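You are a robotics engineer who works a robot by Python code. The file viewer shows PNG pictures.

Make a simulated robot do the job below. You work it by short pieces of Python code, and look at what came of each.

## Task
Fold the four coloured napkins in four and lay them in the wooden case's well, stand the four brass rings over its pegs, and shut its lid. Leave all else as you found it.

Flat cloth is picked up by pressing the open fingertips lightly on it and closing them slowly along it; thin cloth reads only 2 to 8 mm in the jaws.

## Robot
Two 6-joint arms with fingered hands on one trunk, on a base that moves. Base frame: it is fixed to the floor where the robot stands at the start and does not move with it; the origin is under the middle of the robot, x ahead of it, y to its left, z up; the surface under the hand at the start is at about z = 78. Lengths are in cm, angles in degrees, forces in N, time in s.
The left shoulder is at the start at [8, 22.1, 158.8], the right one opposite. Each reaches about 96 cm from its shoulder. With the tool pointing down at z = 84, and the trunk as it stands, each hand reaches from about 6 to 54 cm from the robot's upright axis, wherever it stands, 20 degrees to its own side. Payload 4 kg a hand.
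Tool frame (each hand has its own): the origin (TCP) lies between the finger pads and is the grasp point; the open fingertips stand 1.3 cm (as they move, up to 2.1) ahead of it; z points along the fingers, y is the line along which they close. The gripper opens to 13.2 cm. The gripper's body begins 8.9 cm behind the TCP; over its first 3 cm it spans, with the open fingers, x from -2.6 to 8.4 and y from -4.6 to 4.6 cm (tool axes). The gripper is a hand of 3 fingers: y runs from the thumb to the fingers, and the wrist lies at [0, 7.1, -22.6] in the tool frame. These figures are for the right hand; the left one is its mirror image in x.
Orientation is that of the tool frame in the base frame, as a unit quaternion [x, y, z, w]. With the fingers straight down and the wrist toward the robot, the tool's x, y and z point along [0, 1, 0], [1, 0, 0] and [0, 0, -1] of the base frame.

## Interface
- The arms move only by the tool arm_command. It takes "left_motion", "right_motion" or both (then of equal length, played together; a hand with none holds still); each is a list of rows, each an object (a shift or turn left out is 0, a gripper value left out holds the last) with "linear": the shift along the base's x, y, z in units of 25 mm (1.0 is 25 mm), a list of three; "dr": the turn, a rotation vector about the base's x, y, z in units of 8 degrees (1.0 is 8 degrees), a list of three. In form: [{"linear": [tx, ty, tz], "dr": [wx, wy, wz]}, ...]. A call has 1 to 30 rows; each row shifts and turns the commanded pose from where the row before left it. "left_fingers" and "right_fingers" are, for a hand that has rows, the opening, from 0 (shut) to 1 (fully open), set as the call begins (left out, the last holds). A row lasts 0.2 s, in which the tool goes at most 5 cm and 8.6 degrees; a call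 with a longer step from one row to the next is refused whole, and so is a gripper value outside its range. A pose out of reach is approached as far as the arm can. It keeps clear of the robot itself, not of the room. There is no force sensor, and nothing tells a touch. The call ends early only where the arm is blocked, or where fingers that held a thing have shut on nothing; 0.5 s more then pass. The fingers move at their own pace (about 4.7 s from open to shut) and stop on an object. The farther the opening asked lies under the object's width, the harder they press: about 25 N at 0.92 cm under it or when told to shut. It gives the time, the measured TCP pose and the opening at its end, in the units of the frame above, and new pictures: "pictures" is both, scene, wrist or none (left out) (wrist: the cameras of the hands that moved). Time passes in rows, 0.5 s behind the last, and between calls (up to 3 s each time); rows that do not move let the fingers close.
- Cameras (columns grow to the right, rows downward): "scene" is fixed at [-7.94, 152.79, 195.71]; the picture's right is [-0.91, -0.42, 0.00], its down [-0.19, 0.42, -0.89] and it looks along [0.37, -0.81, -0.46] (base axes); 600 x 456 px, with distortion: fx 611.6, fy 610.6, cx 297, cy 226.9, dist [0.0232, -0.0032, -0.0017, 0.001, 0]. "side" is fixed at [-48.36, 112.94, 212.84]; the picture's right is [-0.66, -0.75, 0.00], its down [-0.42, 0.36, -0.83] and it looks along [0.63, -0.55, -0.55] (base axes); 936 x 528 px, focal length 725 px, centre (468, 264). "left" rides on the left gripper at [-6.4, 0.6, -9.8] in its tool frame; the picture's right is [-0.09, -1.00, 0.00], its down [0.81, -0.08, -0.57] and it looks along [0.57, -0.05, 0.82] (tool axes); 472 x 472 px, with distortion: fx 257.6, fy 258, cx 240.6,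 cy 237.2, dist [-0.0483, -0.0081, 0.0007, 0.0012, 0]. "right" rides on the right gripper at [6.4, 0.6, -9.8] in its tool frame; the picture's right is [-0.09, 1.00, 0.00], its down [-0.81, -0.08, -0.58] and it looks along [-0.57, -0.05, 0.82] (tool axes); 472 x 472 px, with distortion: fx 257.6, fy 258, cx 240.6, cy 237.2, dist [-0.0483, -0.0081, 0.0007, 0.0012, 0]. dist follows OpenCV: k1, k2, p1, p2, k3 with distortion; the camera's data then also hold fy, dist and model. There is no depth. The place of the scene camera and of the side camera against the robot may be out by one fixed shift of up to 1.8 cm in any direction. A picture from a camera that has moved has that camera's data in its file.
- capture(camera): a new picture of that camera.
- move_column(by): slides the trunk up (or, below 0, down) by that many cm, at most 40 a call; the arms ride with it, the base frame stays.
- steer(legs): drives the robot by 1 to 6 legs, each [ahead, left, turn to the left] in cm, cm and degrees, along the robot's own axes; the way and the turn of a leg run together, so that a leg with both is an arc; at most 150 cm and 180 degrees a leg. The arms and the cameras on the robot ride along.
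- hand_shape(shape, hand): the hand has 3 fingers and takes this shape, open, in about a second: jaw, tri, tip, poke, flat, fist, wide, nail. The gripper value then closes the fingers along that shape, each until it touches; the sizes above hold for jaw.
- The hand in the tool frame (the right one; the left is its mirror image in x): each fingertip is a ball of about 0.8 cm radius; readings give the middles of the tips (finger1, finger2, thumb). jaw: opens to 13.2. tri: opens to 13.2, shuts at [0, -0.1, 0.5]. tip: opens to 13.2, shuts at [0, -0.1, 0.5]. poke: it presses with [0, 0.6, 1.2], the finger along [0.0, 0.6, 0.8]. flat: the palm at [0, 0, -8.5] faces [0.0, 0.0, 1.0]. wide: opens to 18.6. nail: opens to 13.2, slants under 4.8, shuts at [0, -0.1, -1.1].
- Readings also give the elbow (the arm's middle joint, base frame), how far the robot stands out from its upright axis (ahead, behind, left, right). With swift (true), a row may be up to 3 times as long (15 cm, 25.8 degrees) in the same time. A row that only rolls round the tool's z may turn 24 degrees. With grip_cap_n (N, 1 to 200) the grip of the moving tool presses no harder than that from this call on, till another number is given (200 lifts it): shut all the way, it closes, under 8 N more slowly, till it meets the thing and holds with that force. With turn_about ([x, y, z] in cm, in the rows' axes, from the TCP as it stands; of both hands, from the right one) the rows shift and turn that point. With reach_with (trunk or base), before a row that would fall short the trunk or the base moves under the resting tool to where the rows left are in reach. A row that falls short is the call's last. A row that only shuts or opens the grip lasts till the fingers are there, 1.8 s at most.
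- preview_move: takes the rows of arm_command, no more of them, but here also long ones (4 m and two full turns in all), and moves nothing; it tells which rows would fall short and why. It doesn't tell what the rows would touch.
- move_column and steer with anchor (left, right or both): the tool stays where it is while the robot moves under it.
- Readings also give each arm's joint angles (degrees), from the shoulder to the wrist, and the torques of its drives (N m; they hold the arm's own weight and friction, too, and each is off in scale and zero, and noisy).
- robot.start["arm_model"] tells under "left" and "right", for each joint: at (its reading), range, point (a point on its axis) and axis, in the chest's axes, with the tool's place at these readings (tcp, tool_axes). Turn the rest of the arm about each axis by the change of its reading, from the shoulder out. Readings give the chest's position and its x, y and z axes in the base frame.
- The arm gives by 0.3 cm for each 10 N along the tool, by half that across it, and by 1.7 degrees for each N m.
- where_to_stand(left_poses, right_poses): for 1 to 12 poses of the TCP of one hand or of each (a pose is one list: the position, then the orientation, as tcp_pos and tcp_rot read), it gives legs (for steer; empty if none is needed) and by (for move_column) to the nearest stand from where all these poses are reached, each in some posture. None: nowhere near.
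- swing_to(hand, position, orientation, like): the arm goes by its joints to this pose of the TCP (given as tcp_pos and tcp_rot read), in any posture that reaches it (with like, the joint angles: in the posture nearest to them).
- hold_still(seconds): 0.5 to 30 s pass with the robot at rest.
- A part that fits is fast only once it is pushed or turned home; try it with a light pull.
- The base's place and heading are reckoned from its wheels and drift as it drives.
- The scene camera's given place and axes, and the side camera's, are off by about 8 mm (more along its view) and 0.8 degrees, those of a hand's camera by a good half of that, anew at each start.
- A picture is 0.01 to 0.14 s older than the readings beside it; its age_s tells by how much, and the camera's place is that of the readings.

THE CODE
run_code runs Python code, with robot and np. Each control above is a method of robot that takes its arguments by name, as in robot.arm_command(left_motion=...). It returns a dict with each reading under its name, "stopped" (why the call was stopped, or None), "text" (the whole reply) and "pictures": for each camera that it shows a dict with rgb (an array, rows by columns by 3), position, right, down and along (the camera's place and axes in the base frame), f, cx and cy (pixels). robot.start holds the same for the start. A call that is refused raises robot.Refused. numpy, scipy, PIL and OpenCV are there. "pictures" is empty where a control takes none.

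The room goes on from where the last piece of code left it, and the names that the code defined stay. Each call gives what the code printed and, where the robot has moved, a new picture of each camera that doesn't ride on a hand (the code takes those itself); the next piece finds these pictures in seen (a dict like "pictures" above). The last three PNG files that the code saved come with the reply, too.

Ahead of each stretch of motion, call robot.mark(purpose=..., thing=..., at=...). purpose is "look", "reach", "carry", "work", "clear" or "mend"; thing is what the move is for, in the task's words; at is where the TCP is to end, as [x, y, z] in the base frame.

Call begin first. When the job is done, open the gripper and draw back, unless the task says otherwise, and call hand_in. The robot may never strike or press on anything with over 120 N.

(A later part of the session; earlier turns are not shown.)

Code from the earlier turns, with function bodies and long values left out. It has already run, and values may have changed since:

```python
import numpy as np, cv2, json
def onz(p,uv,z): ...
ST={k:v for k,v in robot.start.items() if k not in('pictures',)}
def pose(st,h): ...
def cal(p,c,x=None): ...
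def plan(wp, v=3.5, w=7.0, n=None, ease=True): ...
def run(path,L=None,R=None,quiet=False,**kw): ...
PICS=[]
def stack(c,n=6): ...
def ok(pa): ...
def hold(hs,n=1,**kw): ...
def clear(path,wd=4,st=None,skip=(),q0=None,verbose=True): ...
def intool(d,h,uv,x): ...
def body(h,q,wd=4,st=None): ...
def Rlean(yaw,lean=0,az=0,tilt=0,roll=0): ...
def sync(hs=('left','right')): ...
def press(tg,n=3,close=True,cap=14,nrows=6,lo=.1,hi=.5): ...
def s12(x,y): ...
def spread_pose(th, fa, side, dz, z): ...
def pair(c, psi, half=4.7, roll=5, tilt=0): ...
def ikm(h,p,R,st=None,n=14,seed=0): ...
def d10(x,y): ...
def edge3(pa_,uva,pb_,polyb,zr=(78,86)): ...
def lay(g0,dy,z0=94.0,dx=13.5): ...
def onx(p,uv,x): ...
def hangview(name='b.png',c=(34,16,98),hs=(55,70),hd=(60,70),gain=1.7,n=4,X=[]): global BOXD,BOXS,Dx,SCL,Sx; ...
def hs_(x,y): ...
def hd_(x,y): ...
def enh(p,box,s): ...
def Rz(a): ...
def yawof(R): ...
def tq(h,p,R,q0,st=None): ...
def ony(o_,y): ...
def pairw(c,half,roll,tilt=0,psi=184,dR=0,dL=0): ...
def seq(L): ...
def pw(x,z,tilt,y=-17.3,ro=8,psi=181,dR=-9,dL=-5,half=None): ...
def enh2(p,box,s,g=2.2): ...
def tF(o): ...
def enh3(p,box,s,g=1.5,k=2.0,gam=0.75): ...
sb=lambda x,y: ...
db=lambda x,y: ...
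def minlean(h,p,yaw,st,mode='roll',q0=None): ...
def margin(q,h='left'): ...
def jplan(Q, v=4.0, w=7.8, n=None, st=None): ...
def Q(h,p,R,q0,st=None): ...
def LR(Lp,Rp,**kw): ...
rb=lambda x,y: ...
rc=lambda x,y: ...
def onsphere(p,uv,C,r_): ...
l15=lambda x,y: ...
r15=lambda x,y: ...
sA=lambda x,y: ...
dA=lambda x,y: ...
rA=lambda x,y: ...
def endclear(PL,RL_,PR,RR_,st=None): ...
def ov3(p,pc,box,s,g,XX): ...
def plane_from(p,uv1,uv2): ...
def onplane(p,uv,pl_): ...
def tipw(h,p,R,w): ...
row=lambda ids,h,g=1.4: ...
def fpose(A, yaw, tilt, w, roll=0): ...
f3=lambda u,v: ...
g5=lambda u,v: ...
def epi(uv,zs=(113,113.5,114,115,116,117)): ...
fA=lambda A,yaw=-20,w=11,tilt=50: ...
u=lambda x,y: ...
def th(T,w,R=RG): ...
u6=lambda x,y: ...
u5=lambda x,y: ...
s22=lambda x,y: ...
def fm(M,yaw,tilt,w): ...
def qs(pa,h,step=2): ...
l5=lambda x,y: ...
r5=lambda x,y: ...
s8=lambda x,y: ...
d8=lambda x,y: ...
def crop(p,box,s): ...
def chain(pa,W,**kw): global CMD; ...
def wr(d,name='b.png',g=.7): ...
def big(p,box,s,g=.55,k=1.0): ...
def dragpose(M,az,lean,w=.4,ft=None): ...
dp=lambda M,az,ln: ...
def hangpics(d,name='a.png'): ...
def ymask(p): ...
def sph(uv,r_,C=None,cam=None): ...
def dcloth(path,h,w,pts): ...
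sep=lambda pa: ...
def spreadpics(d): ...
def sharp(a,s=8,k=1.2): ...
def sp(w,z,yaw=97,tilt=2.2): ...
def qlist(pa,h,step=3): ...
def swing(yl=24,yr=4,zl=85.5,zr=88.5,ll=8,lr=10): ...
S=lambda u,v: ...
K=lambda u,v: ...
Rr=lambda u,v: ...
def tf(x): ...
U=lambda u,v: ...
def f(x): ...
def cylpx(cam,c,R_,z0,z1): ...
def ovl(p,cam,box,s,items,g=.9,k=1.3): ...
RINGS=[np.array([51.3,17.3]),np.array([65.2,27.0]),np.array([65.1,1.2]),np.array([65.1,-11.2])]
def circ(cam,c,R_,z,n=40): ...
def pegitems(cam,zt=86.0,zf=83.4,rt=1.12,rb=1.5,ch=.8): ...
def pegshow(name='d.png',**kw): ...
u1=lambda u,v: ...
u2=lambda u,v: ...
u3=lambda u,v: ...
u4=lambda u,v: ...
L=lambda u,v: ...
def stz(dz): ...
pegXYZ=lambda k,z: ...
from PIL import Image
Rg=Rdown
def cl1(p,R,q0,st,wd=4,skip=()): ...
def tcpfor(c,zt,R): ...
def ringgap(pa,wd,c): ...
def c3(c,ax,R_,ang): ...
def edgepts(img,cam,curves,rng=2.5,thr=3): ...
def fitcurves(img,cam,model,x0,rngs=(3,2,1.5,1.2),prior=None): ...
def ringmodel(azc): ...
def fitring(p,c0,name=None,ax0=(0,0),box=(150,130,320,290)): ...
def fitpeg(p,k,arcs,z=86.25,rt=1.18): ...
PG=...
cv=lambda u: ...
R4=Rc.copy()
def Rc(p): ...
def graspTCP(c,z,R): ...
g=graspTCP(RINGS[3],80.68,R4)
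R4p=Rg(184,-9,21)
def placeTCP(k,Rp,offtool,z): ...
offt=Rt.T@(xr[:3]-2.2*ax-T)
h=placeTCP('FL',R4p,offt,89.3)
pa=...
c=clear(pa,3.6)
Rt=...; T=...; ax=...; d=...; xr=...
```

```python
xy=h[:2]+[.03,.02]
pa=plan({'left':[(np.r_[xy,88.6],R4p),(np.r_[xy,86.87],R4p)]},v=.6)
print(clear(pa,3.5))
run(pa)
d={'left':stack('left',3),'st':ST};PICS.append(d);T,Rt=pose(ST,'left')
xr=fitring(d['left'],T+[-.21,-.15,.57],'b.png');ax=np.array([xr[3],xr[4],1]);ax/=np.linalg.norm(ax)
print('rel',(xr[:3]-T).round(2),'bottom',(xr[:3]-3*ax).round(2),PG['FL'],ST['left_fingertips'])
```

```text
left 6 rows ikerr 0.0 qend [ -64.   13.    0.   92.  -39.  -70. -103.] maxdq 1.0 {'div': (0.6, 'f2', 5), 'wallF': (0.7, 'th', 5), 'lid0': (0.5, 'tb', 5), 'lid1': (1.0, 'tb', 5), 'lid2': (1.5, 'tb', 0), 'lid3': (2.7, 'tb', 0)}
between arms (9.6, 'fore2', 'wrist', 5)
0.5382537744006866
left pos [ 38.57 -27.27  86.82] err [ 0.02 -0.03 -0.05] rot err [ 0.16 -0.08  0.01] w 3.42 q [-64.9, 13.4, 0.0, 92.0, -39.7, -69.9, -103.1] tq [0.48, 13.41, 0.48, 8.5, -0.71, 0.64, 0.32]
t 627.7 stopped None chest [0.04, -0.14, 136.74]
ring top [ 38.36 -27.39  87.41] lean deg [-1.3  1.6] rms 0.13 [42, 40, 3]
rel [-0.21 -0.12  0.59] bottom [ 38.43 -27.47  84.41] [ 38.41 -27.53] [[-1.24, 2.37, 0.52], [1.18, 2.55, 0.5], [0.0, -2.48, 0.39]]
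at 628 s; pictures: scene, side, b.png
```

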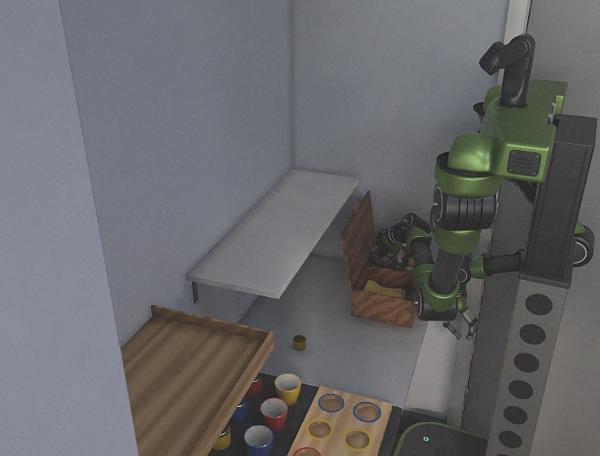

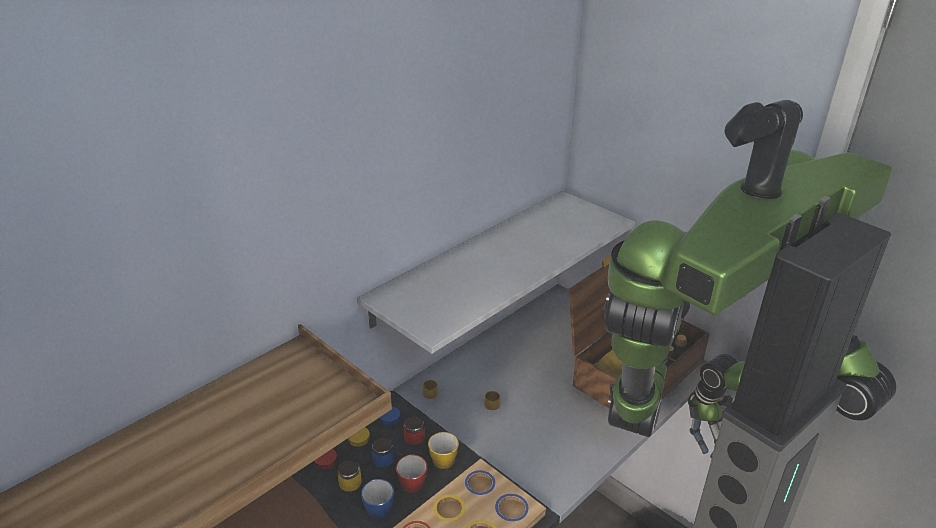

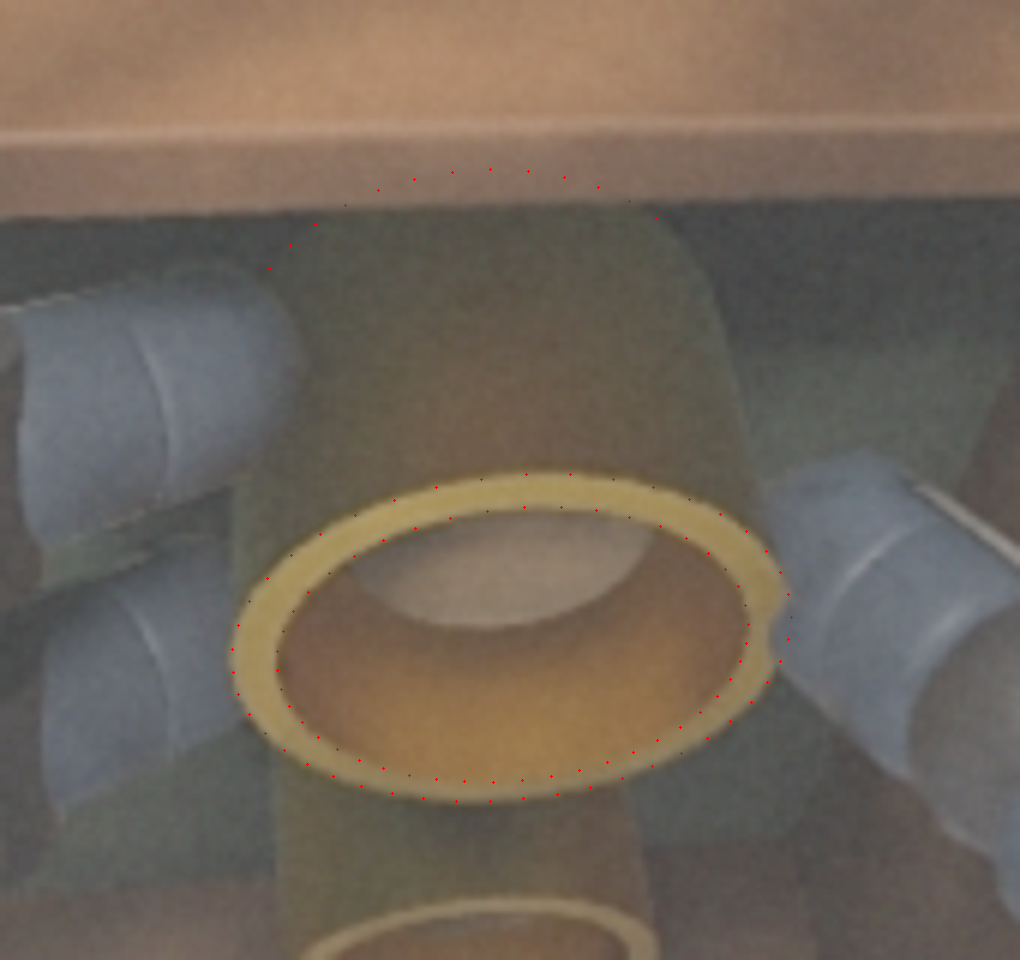

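```python
robot.mark(purpose='clear',thing='brass ring',at=[37.5,-26.3,92.3])
hold(['left'],1,L=4.4)
pa=plan({'left':[(np.r_[xy+[-.1,0],89.3],R4p),((37.5,-26.3,92.3),R4p)]},v=1.8)
run(pa)
d={'left':stack('left',3),'side':stack('side',2),'st':ST};PICS.append(d)
xr=fitring(d['left'],np.r_[PG['FL'],87.3],'c.png',box=(130,90,330,290))
for t,r in ((5,10),(8,10),(10,10),(8,15)):
    R_=Rg(184,t,r)
    for k in ('NR','NL'):
        g=graspTCP(PG[k],86.9,R_);print(t,r,k,cl1(g,R_,[-73,29,0,75,-34,-86,-102],ST,4.4))
    R_=Rg(-120,t,r);print('   r1',cl1(graspTCP(RINGS[0],80.7,R_),R_,[-7,0,0,106,-16,-69,-110],ST,5.6))
    R_=Rg(-110,t,r);print('   r2',cl1(graspTCP(RINGS[1],80.7,R_),R_,[5,19,0,78,-15,-63,-110],ST,5.6))
cs=cal(d['side'],'side')
print('blue lid',onz(cs,(390,416),79),'red jar base',onz(cs,(414,440),78.1),'yellow cup base',onz(cs,(443,464),78.1),'yellow cup top',onz(cs,(443,443),86))
```

```text
left pos [ 38.57 -27.26  86.81] err [ 0.02 -0.02 -0.06] rot err [ 0.16 -0.08  0.01] w 4.28 q [-64.9, 13.4, 0.0, 92.0, -39.7, -69.9, -103.1] tq [0.55, 13.46, 0.99, 8.66, -0.66, 0.54, 0.29]
t 628.9 stopped None chest [0.04, -0.13, 136.74]
left pos [ 37.51 -26.32  92.18] err [ 0.01 -0.02 -0.12] rot err [ 0.16 -0.08  0.01] w 4.32 q [-65.6, 13.4, 0.0, 101.2, -38.4, -77.5, -108.6] tq [0.49, 13.98, 0.85, 8.38, -0.59, 0.52, 0.2]
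t 630.7 stopped None chest [0.04, -0.13, 136.74]
ring top [ 38.36 -27.43  87.36] lean deg [0.2 0.3] rms 0.13 [45, 40, 8]
5 10 NR (array([ -72.,   29.,    0.,   74.,  -32.,  -85., -103.]), np.float64(0.0), {'wallN': (0.4, 'f2'), 'wallR': (1.2, 'f1')})
5 10 NL (array([ -70.,   19.,    0.,   89.,  -31.,  -89., -107.]), np.float64(0.0), {'wallN': (0.3, 'f2'), 'div': (1.1, 'f2')})
   r1 (array([ -10.,    0.,    0.,  103.,  -30.,  -83., -107.]), np.float64(0.0), {'shelf': (3.0, 'wrist')})
   r2 (array([   2.,   22.,    0.,   74.,  -30.,  -75., -106.]), np.float64(0.0), {'shelf': (2.4, 'wrist'), 'cups': (1.6, 'tb')})
8 10 NR (array([ -70.,   29.,    0.,   73.,  -28.,  -85., -104.]), np.float64(0.0), {'wallN': (0.6, 'f2'), 'wallR': (1.2, 'f1')})
8 10 NL (array([ -68.,   20.,    0.,   89.,  -28.,  -89., -108.]), np.float64(0.0), {'wallN': (0.6, 'f2'), 'div': (1.2, 'f2')})
   r1 (array([  -8.,    1.,    0.,  102.,  -27.,  -83., -109.]), np.float64(0.0), {'shelf': (2.5, 'wrist')})
   r2 (array([   3.,   23.,    0.,   73.,  -26.,  -76., -107.]), np.float64(0.0), {'shelf': (2.2, 'wrist'), 'cups': (1.4, 'tb')})
10 10 NR (array([ -69.,   30.,    0.,   73.,  -26.,  -86., -104.]), np.float64(0.0), {'wallN': (0.7, 'f2'), 'wallR': (1.2, 'f1')})
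10 10 NL (array([ -67.,   20.,    0.,   88.,  -26.,  -90., -108.]), np.float64(0.0), {'wallN': (0.7, 'f2'), 'div': (1.2, 'f2')})
   r1 (array([  -7.,    2.,    0.,  102.,  -24.,  -84., -110.]), np.float64(0.0), {'shelf': (2.3, 'wrist')})
   r2 (array([   4.,   23.,    0.,   73.,  -24.,  -76., -108.]), np.float64(0.0), {'shelf': (2.1, 'wrist'), 'cups': (1.3, 'tb')})
8 15 NR (array([ -70.,   26.,    0.,   78.,  -27.,  -83., -101.]), np.float64(0.0), {'wallN': (0.5, 'f2'), 'wallR': (1.2, 'f1')})
8 15 NL (array([ -68.,   17.,    0.,   92.,  -26.,  -86., -105.]), np.float64(0.0), {'wallN': (0.5, 'f2'), 'div': (1.1, 'f2')})
   r1 (array([  -7.,   -2.,    0.,  105.,  -25.,  -79., -107.]), np.float64(0.0), {})
   r2 (array([   4.,   20.,    0.,   77.,  -25.,  -73., -106.]), np.float64(0.0), {'shelf': (2.6, 'wrist'), 'cups': (1.3, 'tb')})
blue lid [64.34 40.24 79.  ] red jar base [54.61 40.04 78.1 ] yellow cup base [44.08 39.4  78.1 ] yellow cup top [43.5  39.77 86.  ]
at 631 s; pictures: scene, side, c.png
```

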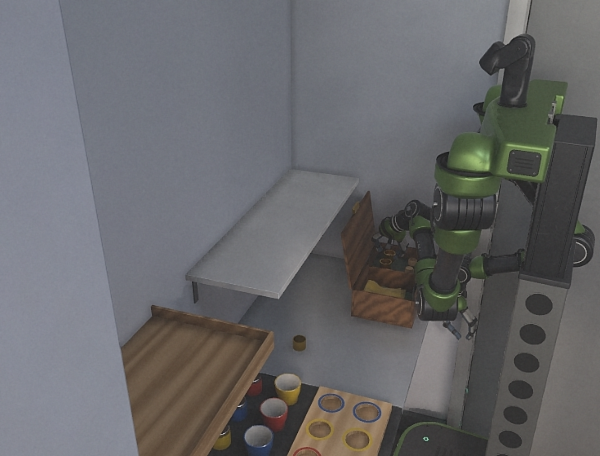

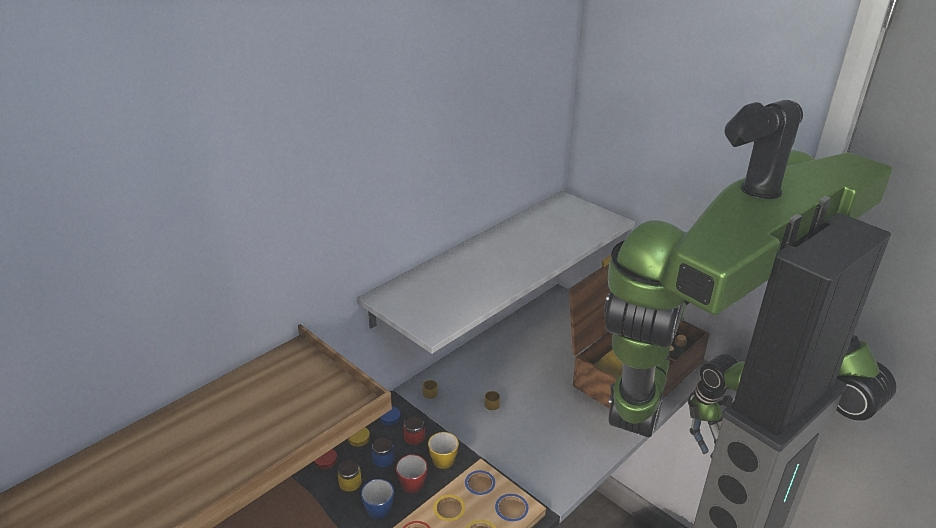

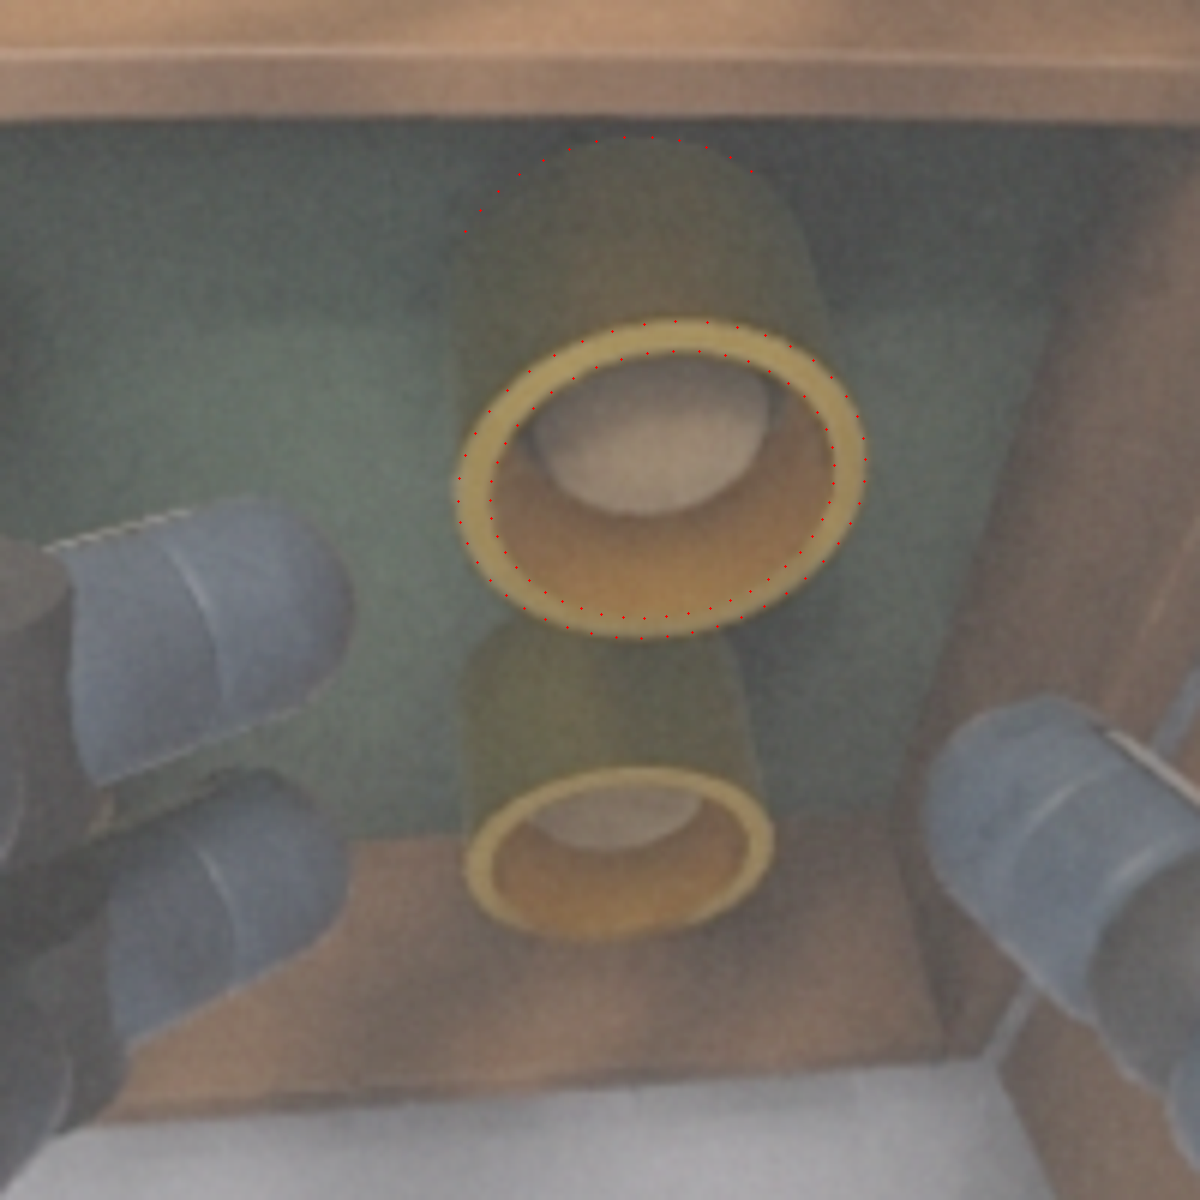

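```python
R1=Rg(228,9,11)
g=graspTCP(RINGS[0],80.65,R1);xh=R1[:,0].copy();xh[2]=0;xh/=np.linalg.norm(xh)
pa=plan({'left':[((35.2,-16,93.2),Rg(187,-6,19)),((35,-4,93),Rg(195,-2,17)),((38,8,89.5),Rg(210,4,14)),((44,17.5,84.3),Rg(224,8,12)),(g-3.2*xh+[0,0,1.9],R1)]},v=3.5)
c=clear(pa,5.8);qlist(pa,'left',4);print(ringgap(pa,5.8,RINGS[0]))
if c>1.2 and ok(pa):
    robot.mark(purpose='reach',thing='brass ring',at=g.round(1).tolist())
    run(pa,L=5.8)
    d={'left':stack('left',3),'st':ST};PICS.append(d)
    xr=fitring(d['left'],np.r_[RINGS[0],81.1],'a.png',box=(130,130,330,330))
```

```text
left 19 rows ikerr 0.0 qend [  -3.   -3.    0.  110.  -18.  -80. -125.] maxdq 6.0 {'div': (3.7, 'f2', 0), 'wallF': (3.7, 'th', 0), 'lid0': (2.7, 'th', 0), 'lid1': (2.5, 'th', 0), 'lid2': (2.3, 'tb', 0), 'lid3': (2.6, 'tb', 0), 'lid4': (3.3, 'tb', 0), 'wallL': (2.5, 'f2', 7), 'shelf': (1.9, 'wrist', 18)}
between arms (12.1, 'fb', 'wrist', 2)
left 0 [ 37.2 -25.3  92.4] [ -65.   12.    0.  104.  -38.  -78. -109.] 0.0
left 4 [ 35.1 -13.8  93.2] [ -60.   -1.    0.  122.  -34.  -86. -114.] 0.0
left 8 [35.2 -1.5 92.7] [ -47.  -12.    0.  134.  -30.  -89. -118.] 0.0
left 12 [38.8  9.9 88.7] [ -23.  -16.    0.  132.  -22.  -85. -123.] 0.0
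left 16 [45.8 18.5 83.5] [  -5.   -8.    0.  116.  -18.  -81. -126.] 0.0
1.7912398377348724
left pos [48.99 19.71 82.48] err [-0.02  0.04 -0.07] rot err [ 0.07  0.11 -0.17] w 5.72 q [-3.4, -3.2, 0.0, 110.2, -18.6, -80.3, -125.2] tq [0.15, 7.24, 0.77, 8.57, -0.47, 0.53, 0.24]
t 635.1 stopped None chest [0.04, 0.0, 136.74]
ring top [51.13 17.3  81.17] lean deg [-0.2  0.5] rms 0.16 [45, 44, 13]
at 635 s; pictures: scene, side, a.png
```

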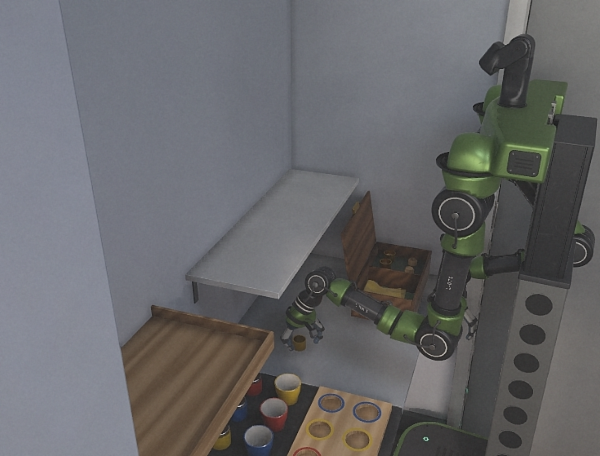

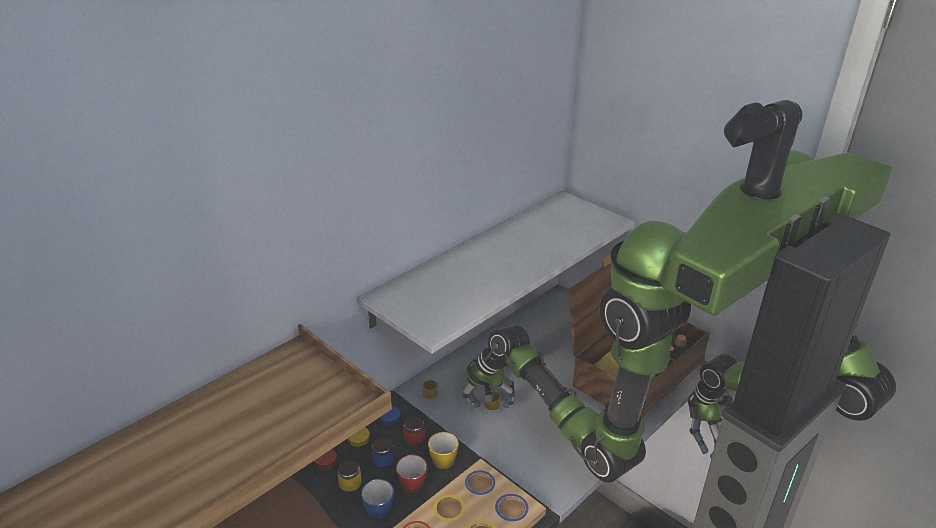

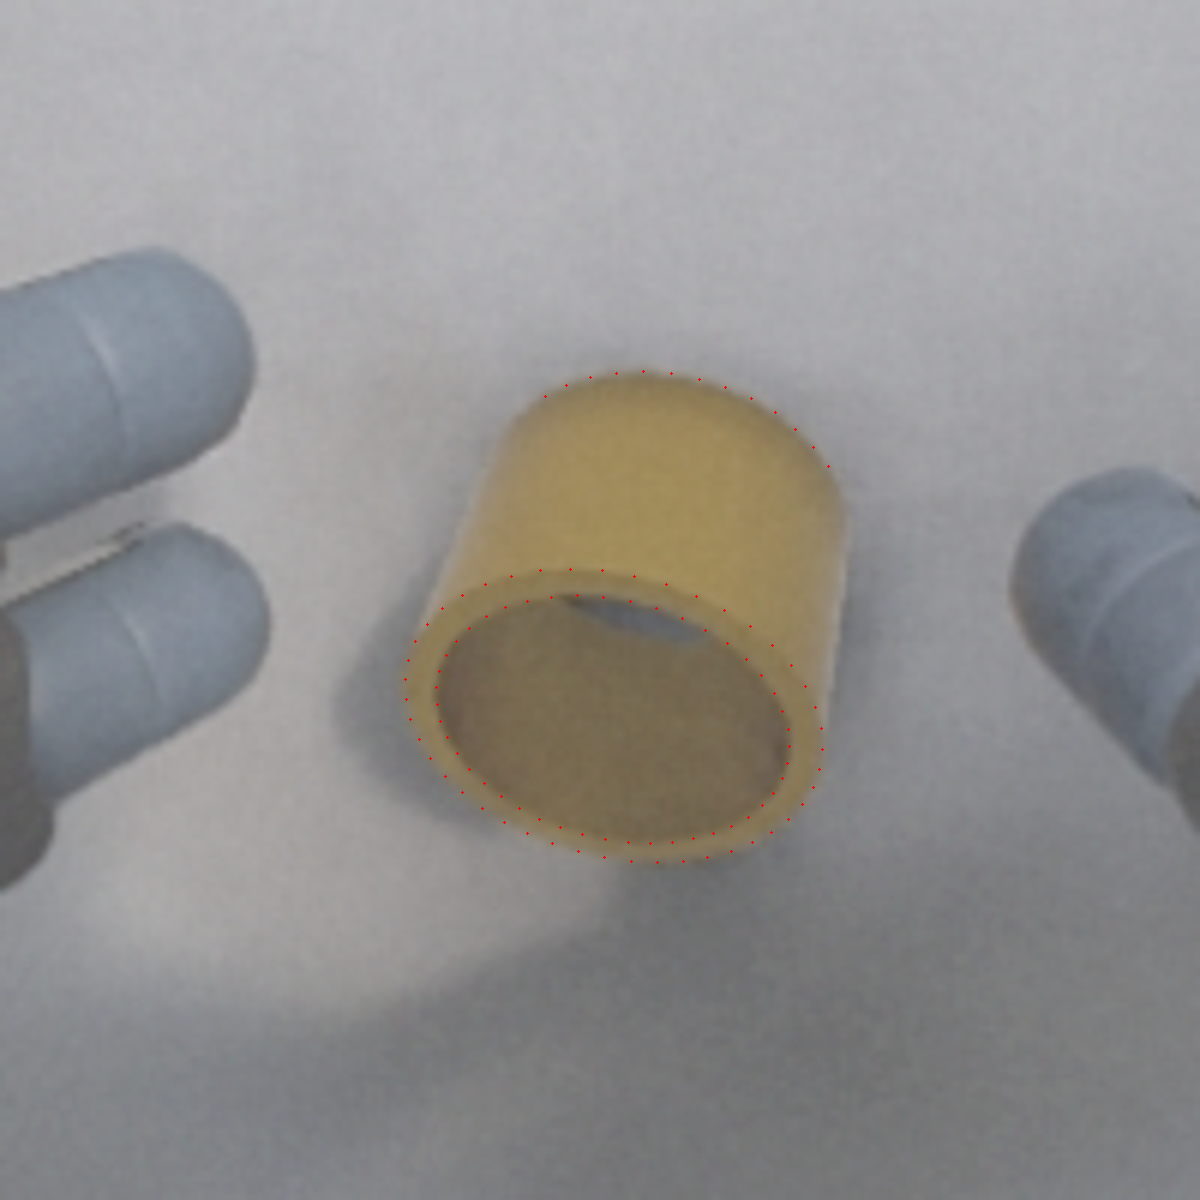

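```python
RINGS[0]=xr[:2].copy()
g=graspTCP(RINGS[0],80.6,R1)
pa=plan({'left':[(g-1.0*xh+[0,0,.8],R1),(g,R1)]},v=1.5)
c=clear(pa,5.8);print(ringgap(pa,5.8,RINGS[0]),tipw('left',g,R1,3.6))
if c>1 and ok(pa):
    run(pa)
    hold(['left'],1,L=0,grip_cap_n=10)
    d={'left':stack('left',3),'st':ST};PICS.append(d);T,Rt=pose(ST,'left')
    xr=fitring(d['left'],np.r_[RINGS[0],81.1],'b.png',box=(130,110,330,310));print((xr[:3]-T).round(2),ST['left_fingertips'])
```

```text
left 4 rows ikerr 0.0 qend [  -6.    0.    0.  103.  -20.  -78. -121.] maxdq 2.0 {'shelf': (1.9, 'wrist', 0)}
between arms (32.2, 'fore', 'wrist', 3)
0.5615333407798733 [[50.4 14.8 80.8]
 [48.6 16.3 80.3]
 [53.  19.5 79.8]]
left pos [51.26 17.66 80.54] err [-0.02  0.05 -0.06] rot err [ 0.07  0.11 -0.17] w 5.72 q [-6.3, 0.0, 0.0, 103.5, -20.1, -77.9, -121.3] tq [0.17, 9.57, 0.6, 8.33, -0.42, 0.44, 0.27]
t 636.3 stopped None chest [0.09, -0.01, 136.74]
left pos [51.3  17.66 80.49] err [ 0.02  0.05 -0.11] rot err [ 0.07  0.11 -0.17] w 3.31 q [-6.3, 0.0, 0.0, 103.4, -20.1, -77.8, -121.3] tq [0.77, 8.98, 0.66, 8.42, -0.39, 0.42, 0.22]
t 637.9 stopped None chest [0.08, -0.01, 136.74]
ring top [51.23 17.3  81.14] lean deg [0.2 0.2] rms 0.22 [43, 45, 13]
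[-0.07 -0.36  0.65] [[-1.2, 2.4, 0.51], [1.18, 2.63, 0.65], [-0.01, -2.48, 0.41]]
at 638 s; pictures: scene, side, b.png
```

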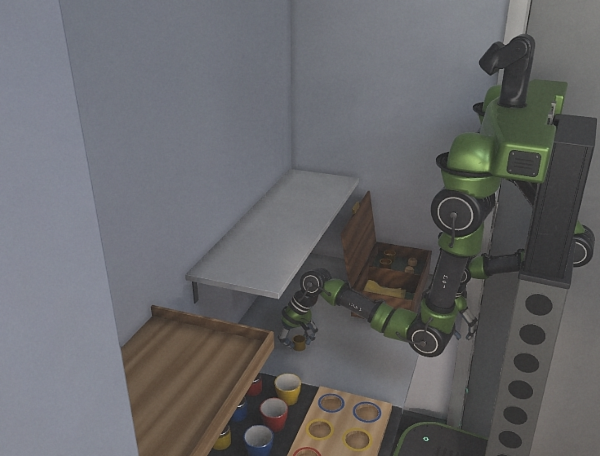

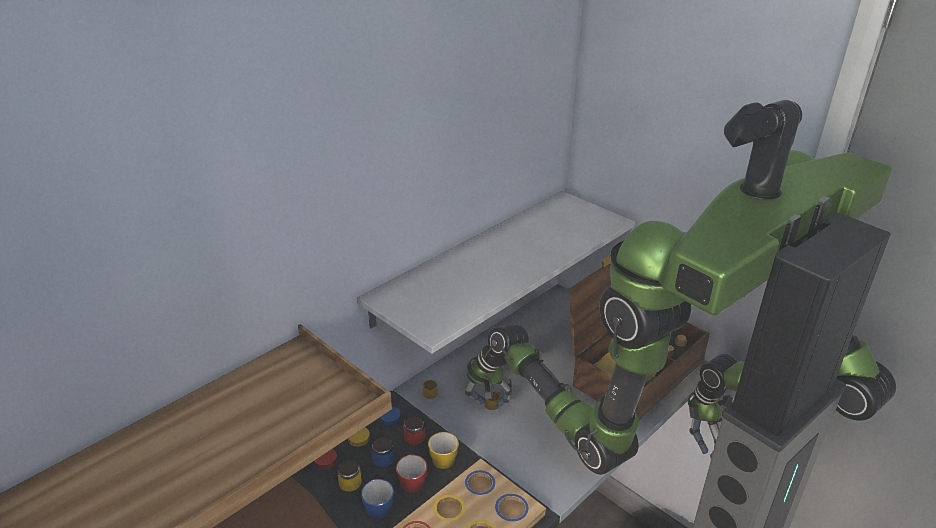

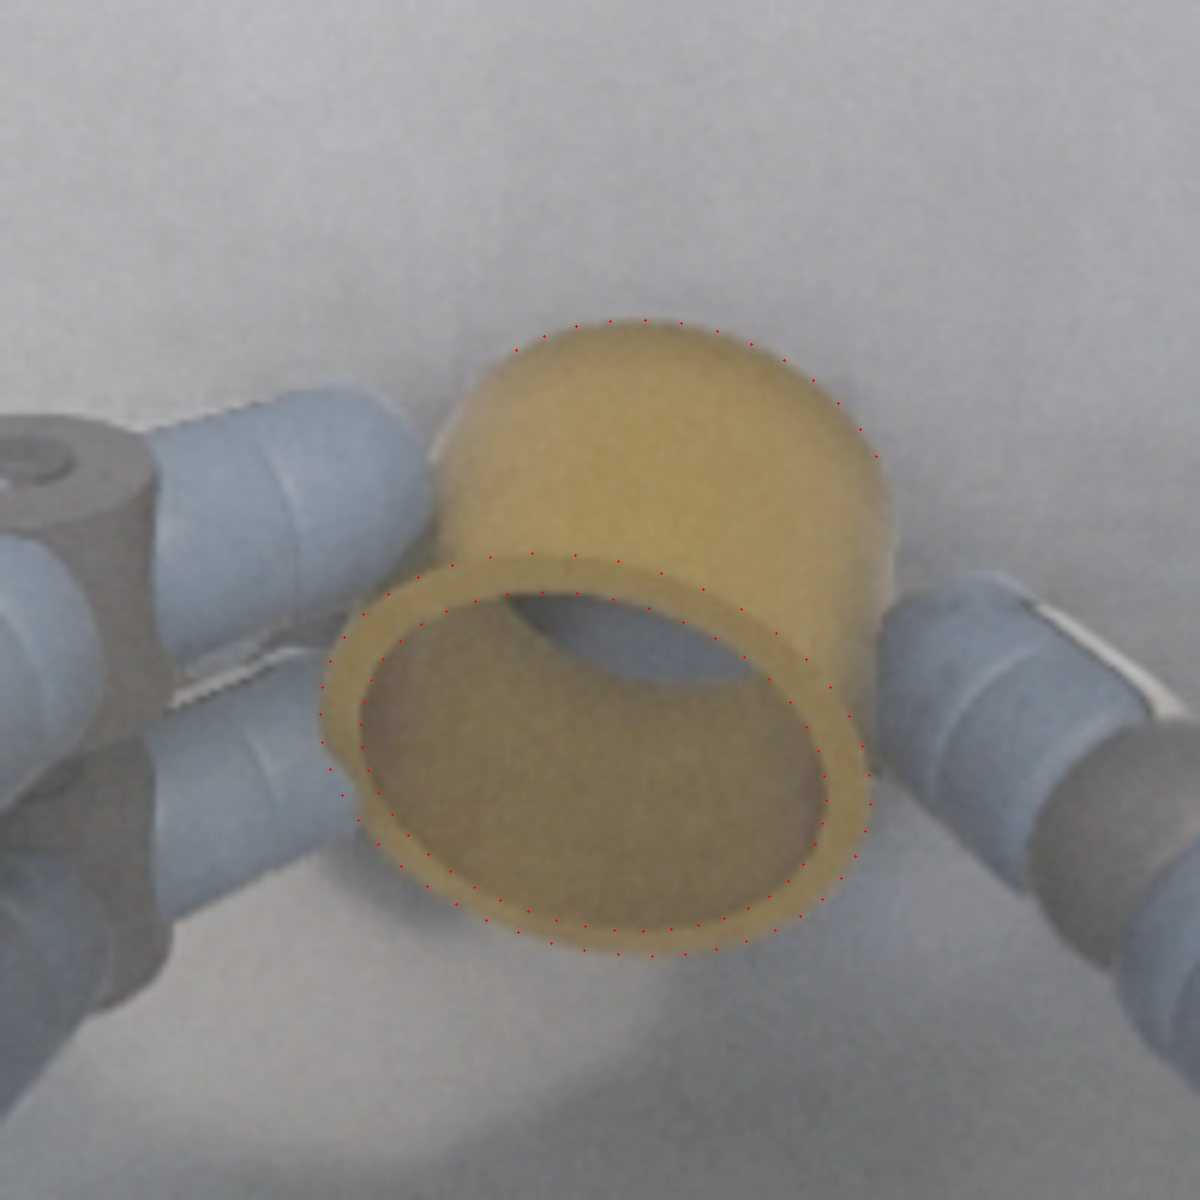

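```python
R1p=Rg(184,9,11)
ax=np.array([xr[3],xr[4],1]);ax/=np.linalg.norm(ax)
offt=Rt.T@(xr[:3]-2.2*ax-T)
h=placeTCP('NR',R1p,offt,89.25);print(h)
pa=plan({'left':[((49.6,17.2,82),R1),((43,13.5,85.3),Rg(221,9,11)),((36.3,3.5,92.5),Rg(207,9,11)),((33.3,-8,94),Rg(195,9,11)),((31.6,-23,93.4),Rg(186,9,11)),(h+[.1,1.0,2.2],R1p),(h,R1p)]},v=3.3)
c=clear(pa,3.6);qlist(pa,'left',4)
if c>1 and ok(pa):
    robot.mark(purpose='carry',thing='brass ring',at=[30.8,-34.3,86.8])
    run(pa)
    d={'left':stack('left',3),'st':ST};PICS.append(d);T,Rt=pose(ST,'left')
    xr=fitring(d['left'],T+Rt@offt+[0,0,2.2]);ax=np.array([xr[3],xr[4],1]);ax/=np.linalg.norm(ax)
    print('rel',(xr[:3]-T).round(2),'bottom',(xr[:3]-3*ax).round(2),PG['NR'])
    cam=cal(d['left'],'left')
    Image.fromarray(ovl(d['left'],cam,(60,40,380,320),4,pegitems(cam,86.25,84.3,1.2,1.6),.7,1.2)).save('a.png')
```

```text
[ 30.79 -34.29  89.25]
left 23 rows ikerr 0.0 qend [ -70.   29.    0.   77.  -27.  -88. -105.] maxdq 7.0 {'shelf': (2.3, 'wrist', 1), 'wallL': (3.5, 'th', 11), 'wallN': (1.7, 'f2', 22), 'wallR': (1.5, 'f1', 22)}
between arms (7.6, 'fore', 'wrist', 22)
left 0 [50.5 17.4 81.3] [  -6.   -1.    0.  105.  -20.  -79. -121.] 0.0
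left 4 [41.8 12.4 86.3] [ -16.  -11.    0.  124.  -20.  -87. -123.] 0.0
left 8 [36.3  3.4 92.5] [ -35.   -9.    0.  133.  -23. -100. -123.] 0.0
left 12 [33.2 -8.3 94. ] [ -52.    1.    0.  126.  -25. -104. -120.] 0.0
left 16 [ 31.8 -20.4  93.6] [ -63.   14.    0.  109.  -26. -101. -115.] 0.0
left 20 [ 30.9 -32.7  91.8] [ -69.   28.    0.   84.  -27.  -93. -108.] 0.0
left pos [ 30.74 -34.31  89.11] err [-0.05 -0.02 -0.14] rot err [ 0.43 -0.1   0.25] w 3.38 q [-70.2, 29.5, 0.0, 77.2, -27.5, -88.7, -104.7] tq [1.63, 18.36, 0.27, 9.25, -0.38, 0.33, 0.24]
t 643.6 stopped None chest [0.05, -0.19, 136.74]
ring top [ 30.46 -34.57  89.77] lean deg [ 1.1 -1.1] rms 0.18 [43, 45, 12]
rel [-0.28 -0.26  0.66] bottom [ 30.41 -34.52  86.77] [ 30.52 -34.57]
at 644 s; pictures: scene, side, a.png
```

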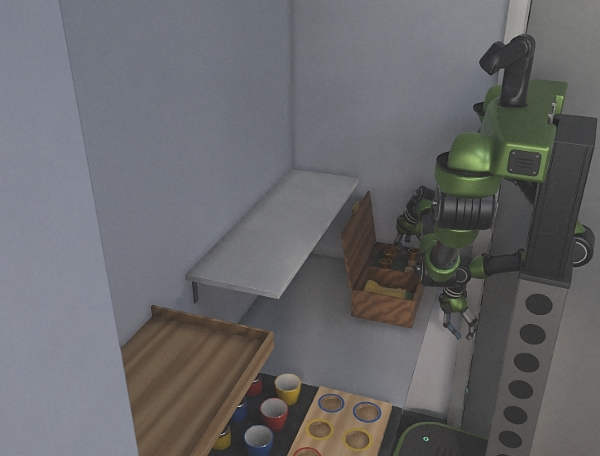

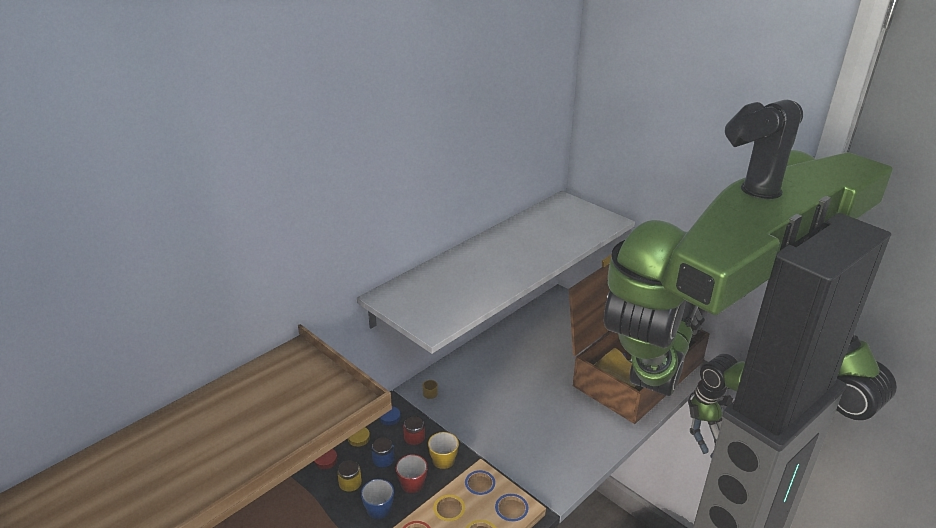

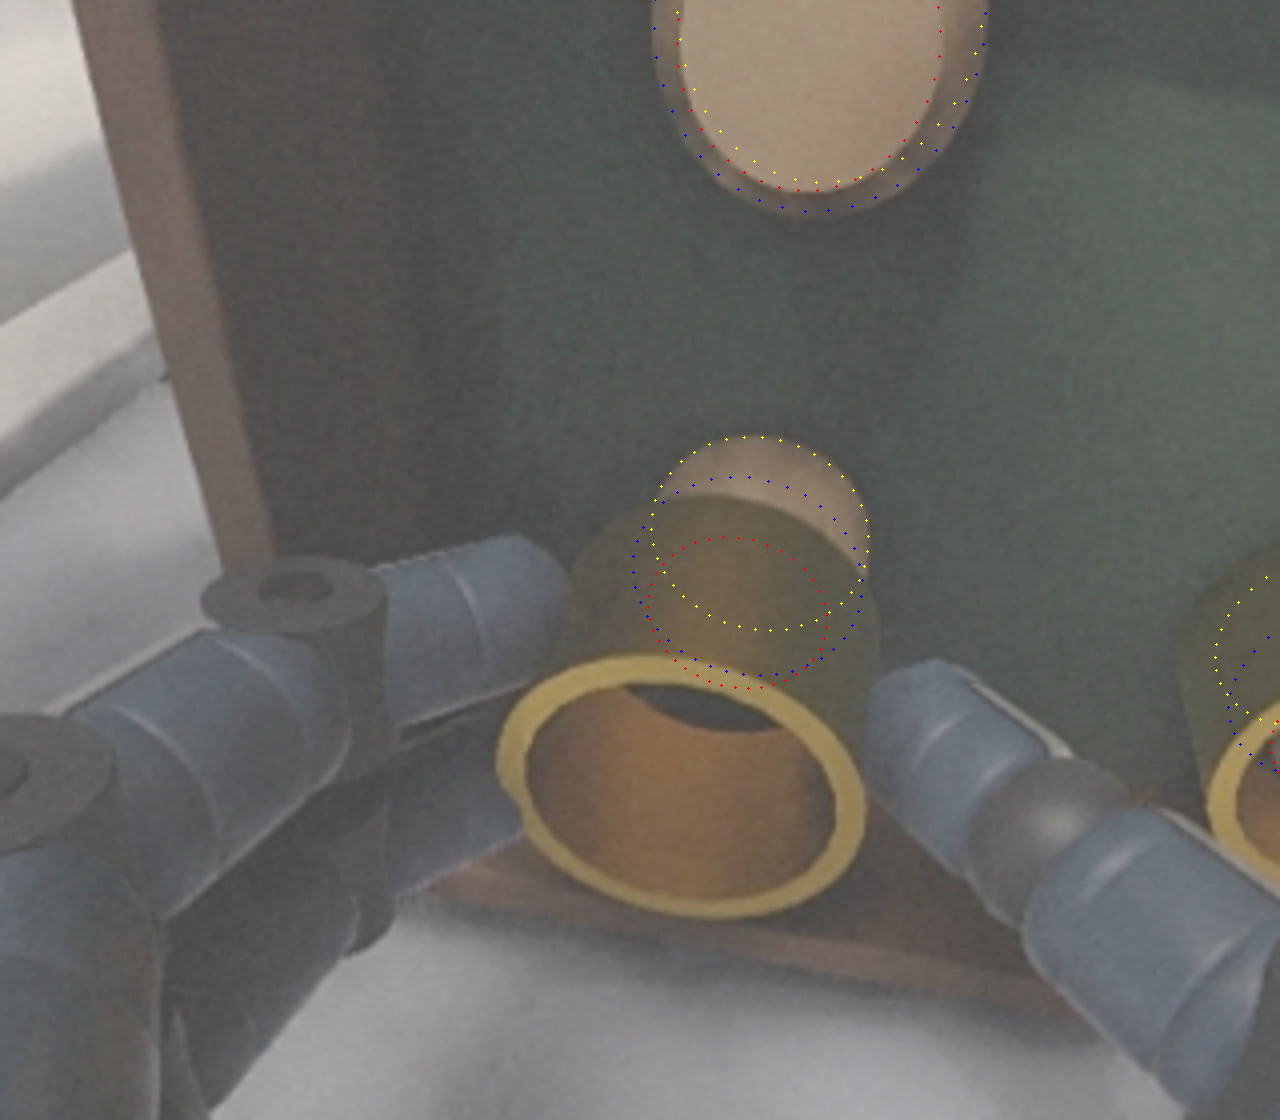

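```python
xy=h[:2]+[.09,-.03]
pa=plan({'left':[(np.r_[xy,88.7],R1p),(np.r_[xy,86.87],R1p)]},v=.6)
print(clear(pa,3.5))
run(pa)
d={'left':stack('left',3),'st':ST};PICS.append(d);T,Rt=pose(ST,'left')
xr=fitring(d['left'],T+[-.28,-.26,.66],'b.png');ax=np.array([xr[3],xr[4],1]);ax/=np.linalg.norm(ax)
print('rel',(xr[:3]-T).round(2),'bottom',(xr[:3]-3*ax).round(2),PG['NR'],ST['left_fingertips'])
```

```text
left 6 rows ikerr 0.0 qend [ -70.   29.    0.   75.  -27.  -85. -104.] maxdq 1.0 {'wallN': (1.0, 'f2', 5), 'wallR': (1.3, 'f1', 5)}
between arms (7.3, 'fore', 'wrist', 5)
0.9898022091382013
left pos [ 30.97 -34.32  86.76] err [ 0.09  0.   -0.11] rot err [ 0.43 -0.1   0.25] w 3.38 q [-70.0, 29.1, 0.0, 73.9, -27.5, -85.3, -103.2] tq [0.3, 18.63, 0.45, 8.22, -0.54, 0.4, 0.26]
t 645.5 stopped None chest [0.05, -0.19, 136.74]
ring top [ 30.7  -34.57  87.45] lean deg [ 1.2 -1.4] rms 0.15 [43, 40, 1]
rel [-0.27 -0.25  0.69] bottom [ 30.64 -34.5   84.45] [ 30.52 -34.57] [[-1.22, 2.33, 0.51], [1.19, 2.59, 0.63], [-0.01, -2.62, 0.41]]
at 645 s; pictures: scene, side, b.png
```

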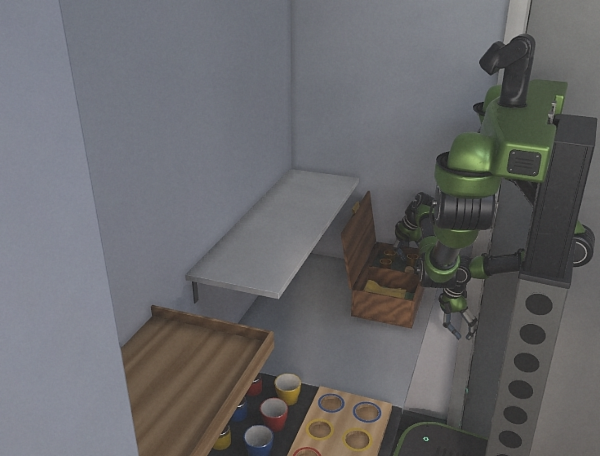

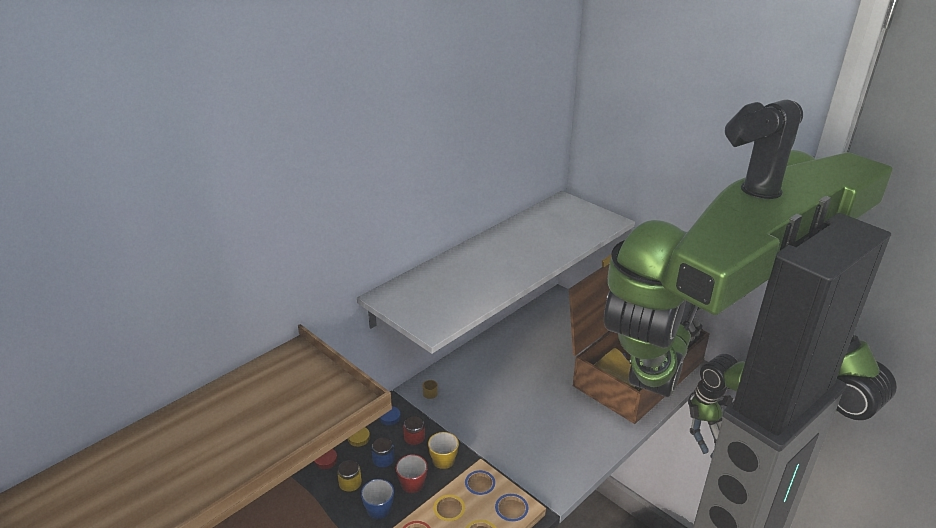

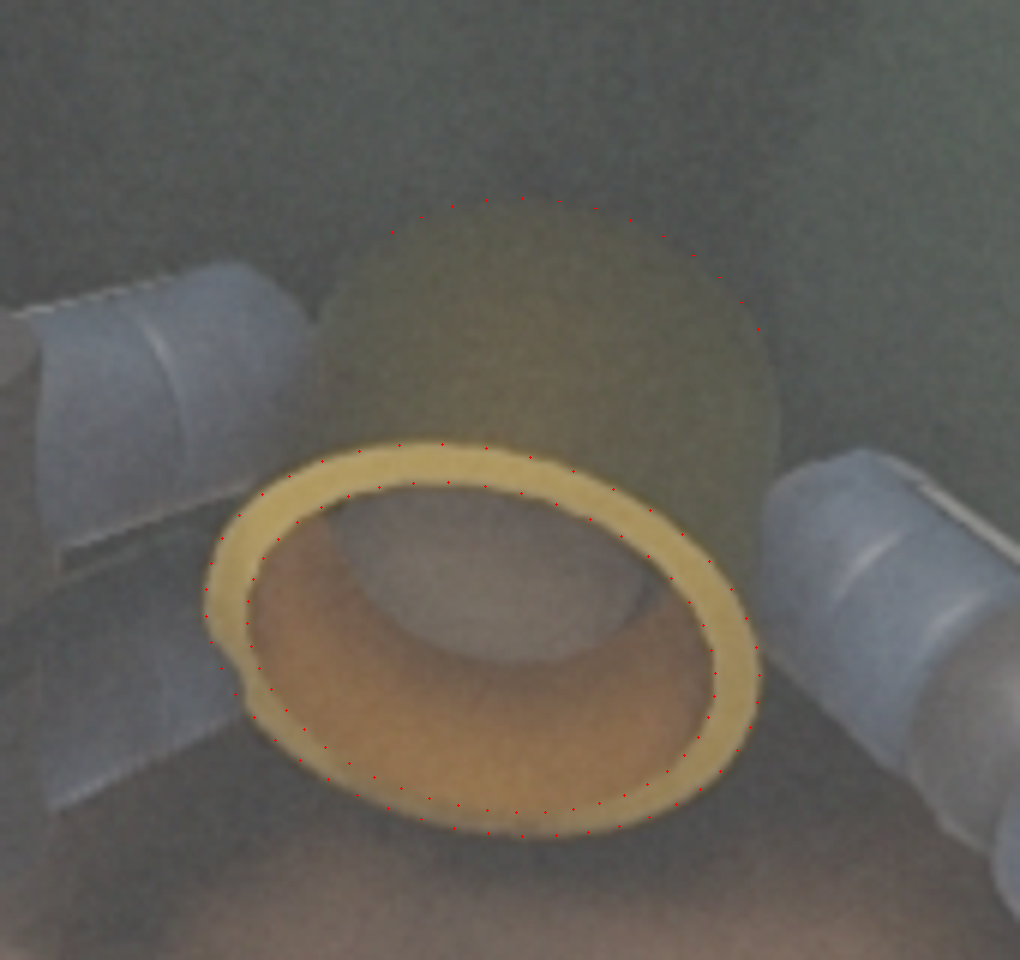

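```python
robot.mark(purpose='clear',thing='brass ring',at=[31.2,-33,92.3])
hold(['left'],1,L=4.4)
pa=plan({'left':[(np.r_[xy+[0,0],89.3],R1p),((31.2,-33,92.3),R1p)]},v=1.8)
run(pa)
d={'left':stack('left',3),'side':stack('side',2),'st':ST};PICS.append(d)
xr=fitring(d['left'],np.r_[PG['NR'],87.35],'c.png',box=(150,70,350,270))
R2=Rg(246,9,11)
g=graspTCP(RINGS[1],80.6,R2);xh=R2[:,0].copy();xh[2]=0;xh/=np.linalg.norm(xh)
pa=plan({'left':[((32,-20,93),Rg(187,9,11)),((33.5,-6,93),Rg(197,9,11)),((37,8,89.5),Rg(215,9,11)),((44,20,83.3),Rg(234,9,11)),((52,26.5,81.5),Rg(243,9,11)),(g-4.2*xh+[0,0,.7],R2)]},v=3.6)
c=clear(pa,6.0);qlist(pa,'left',4);print(ringgap(pa,6,RINGS[1]),ok(pa))
```

```text
left pos [ 30.95 -34.33  86.78] err [ 0.07 -0.01 -0.09] rot err [ 0.27 -0.1   0.27] w 4.32 q [-70.0, 29.1, 0.0, 73.9, -27.5, -85.4, -103.2] tq [0.7, 18.24, 0.79, 8.53, -0.48, 0.33, 0.26]
t 646.7 stopped None chest [0.04, -0.19, 136.74]
left pos [ 31.23 -33.    92.19] err [ 0.03  0.   -0.11] rot err [ 0.27 -0.1   0.27] w 4.32 q [-69.2, 29.0, 0.0, 83.3, -27.3, -93.2, -108.1] tq [0.74, 18.04, 0.3, 9.02, -0.39, 0.29, 0.15]
t 648.2 stopped None chest [0.05, -0.18, 136.74]
ring top [ 30.65 -34.54  87.46] lean deg [0.4 0.1] rms 0.11 [45, 45, 0]
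left 26 rows ikerr 0.0 qend [   7.   16.    0.   84.  -22.  -77. -115.] maxdq 6.0 {'wallN': (3.3, 'f2', 0), 'wallL': (2.5, 'th', 9), 'lid2': (3.6, 'tb', 8), 'lid1': (3.9, 'tb', 8), 'shelf': (1.5, 'wrist', 21), 'cups': (-0.5, 'tb', 25)}
between arms (9.0, 'fore', 'wrist', 0)
left 0 [ 31.2 -31.9  92.4] [ -68.   27.    0.   86.  -27.  -94. -109.] 0.0
left 4 [ 32.  -19.9  93. ] [ -62.   13.    0.  109.  -26. -100. -116.] 0.0
left 8 [33.3 -7.2 93. ] [ -51.   -1.    0.  126.  -25. -102. -119.] 0.0
left 12 [36.   5.1 90.5] [ -33.  -12.    0.  133.  -24.  -97. -119.] 0.0
left 16 [40.9 15.8 85.4] [ -12.  -14.    0.  125.  -21.  -86. -120.] 0.0
left 20 [49.1 24.8 81.8] [   3.   -3.    0.  109.  -21.  -81. -120.] 0.0
left 24 [60.2 28.8 81.3] [   7.   14.    0.   87.  -22.  -77. -116.] 0.0
1.8515941099775646 True
at 648 s; pictures: scene, side, c.png
```

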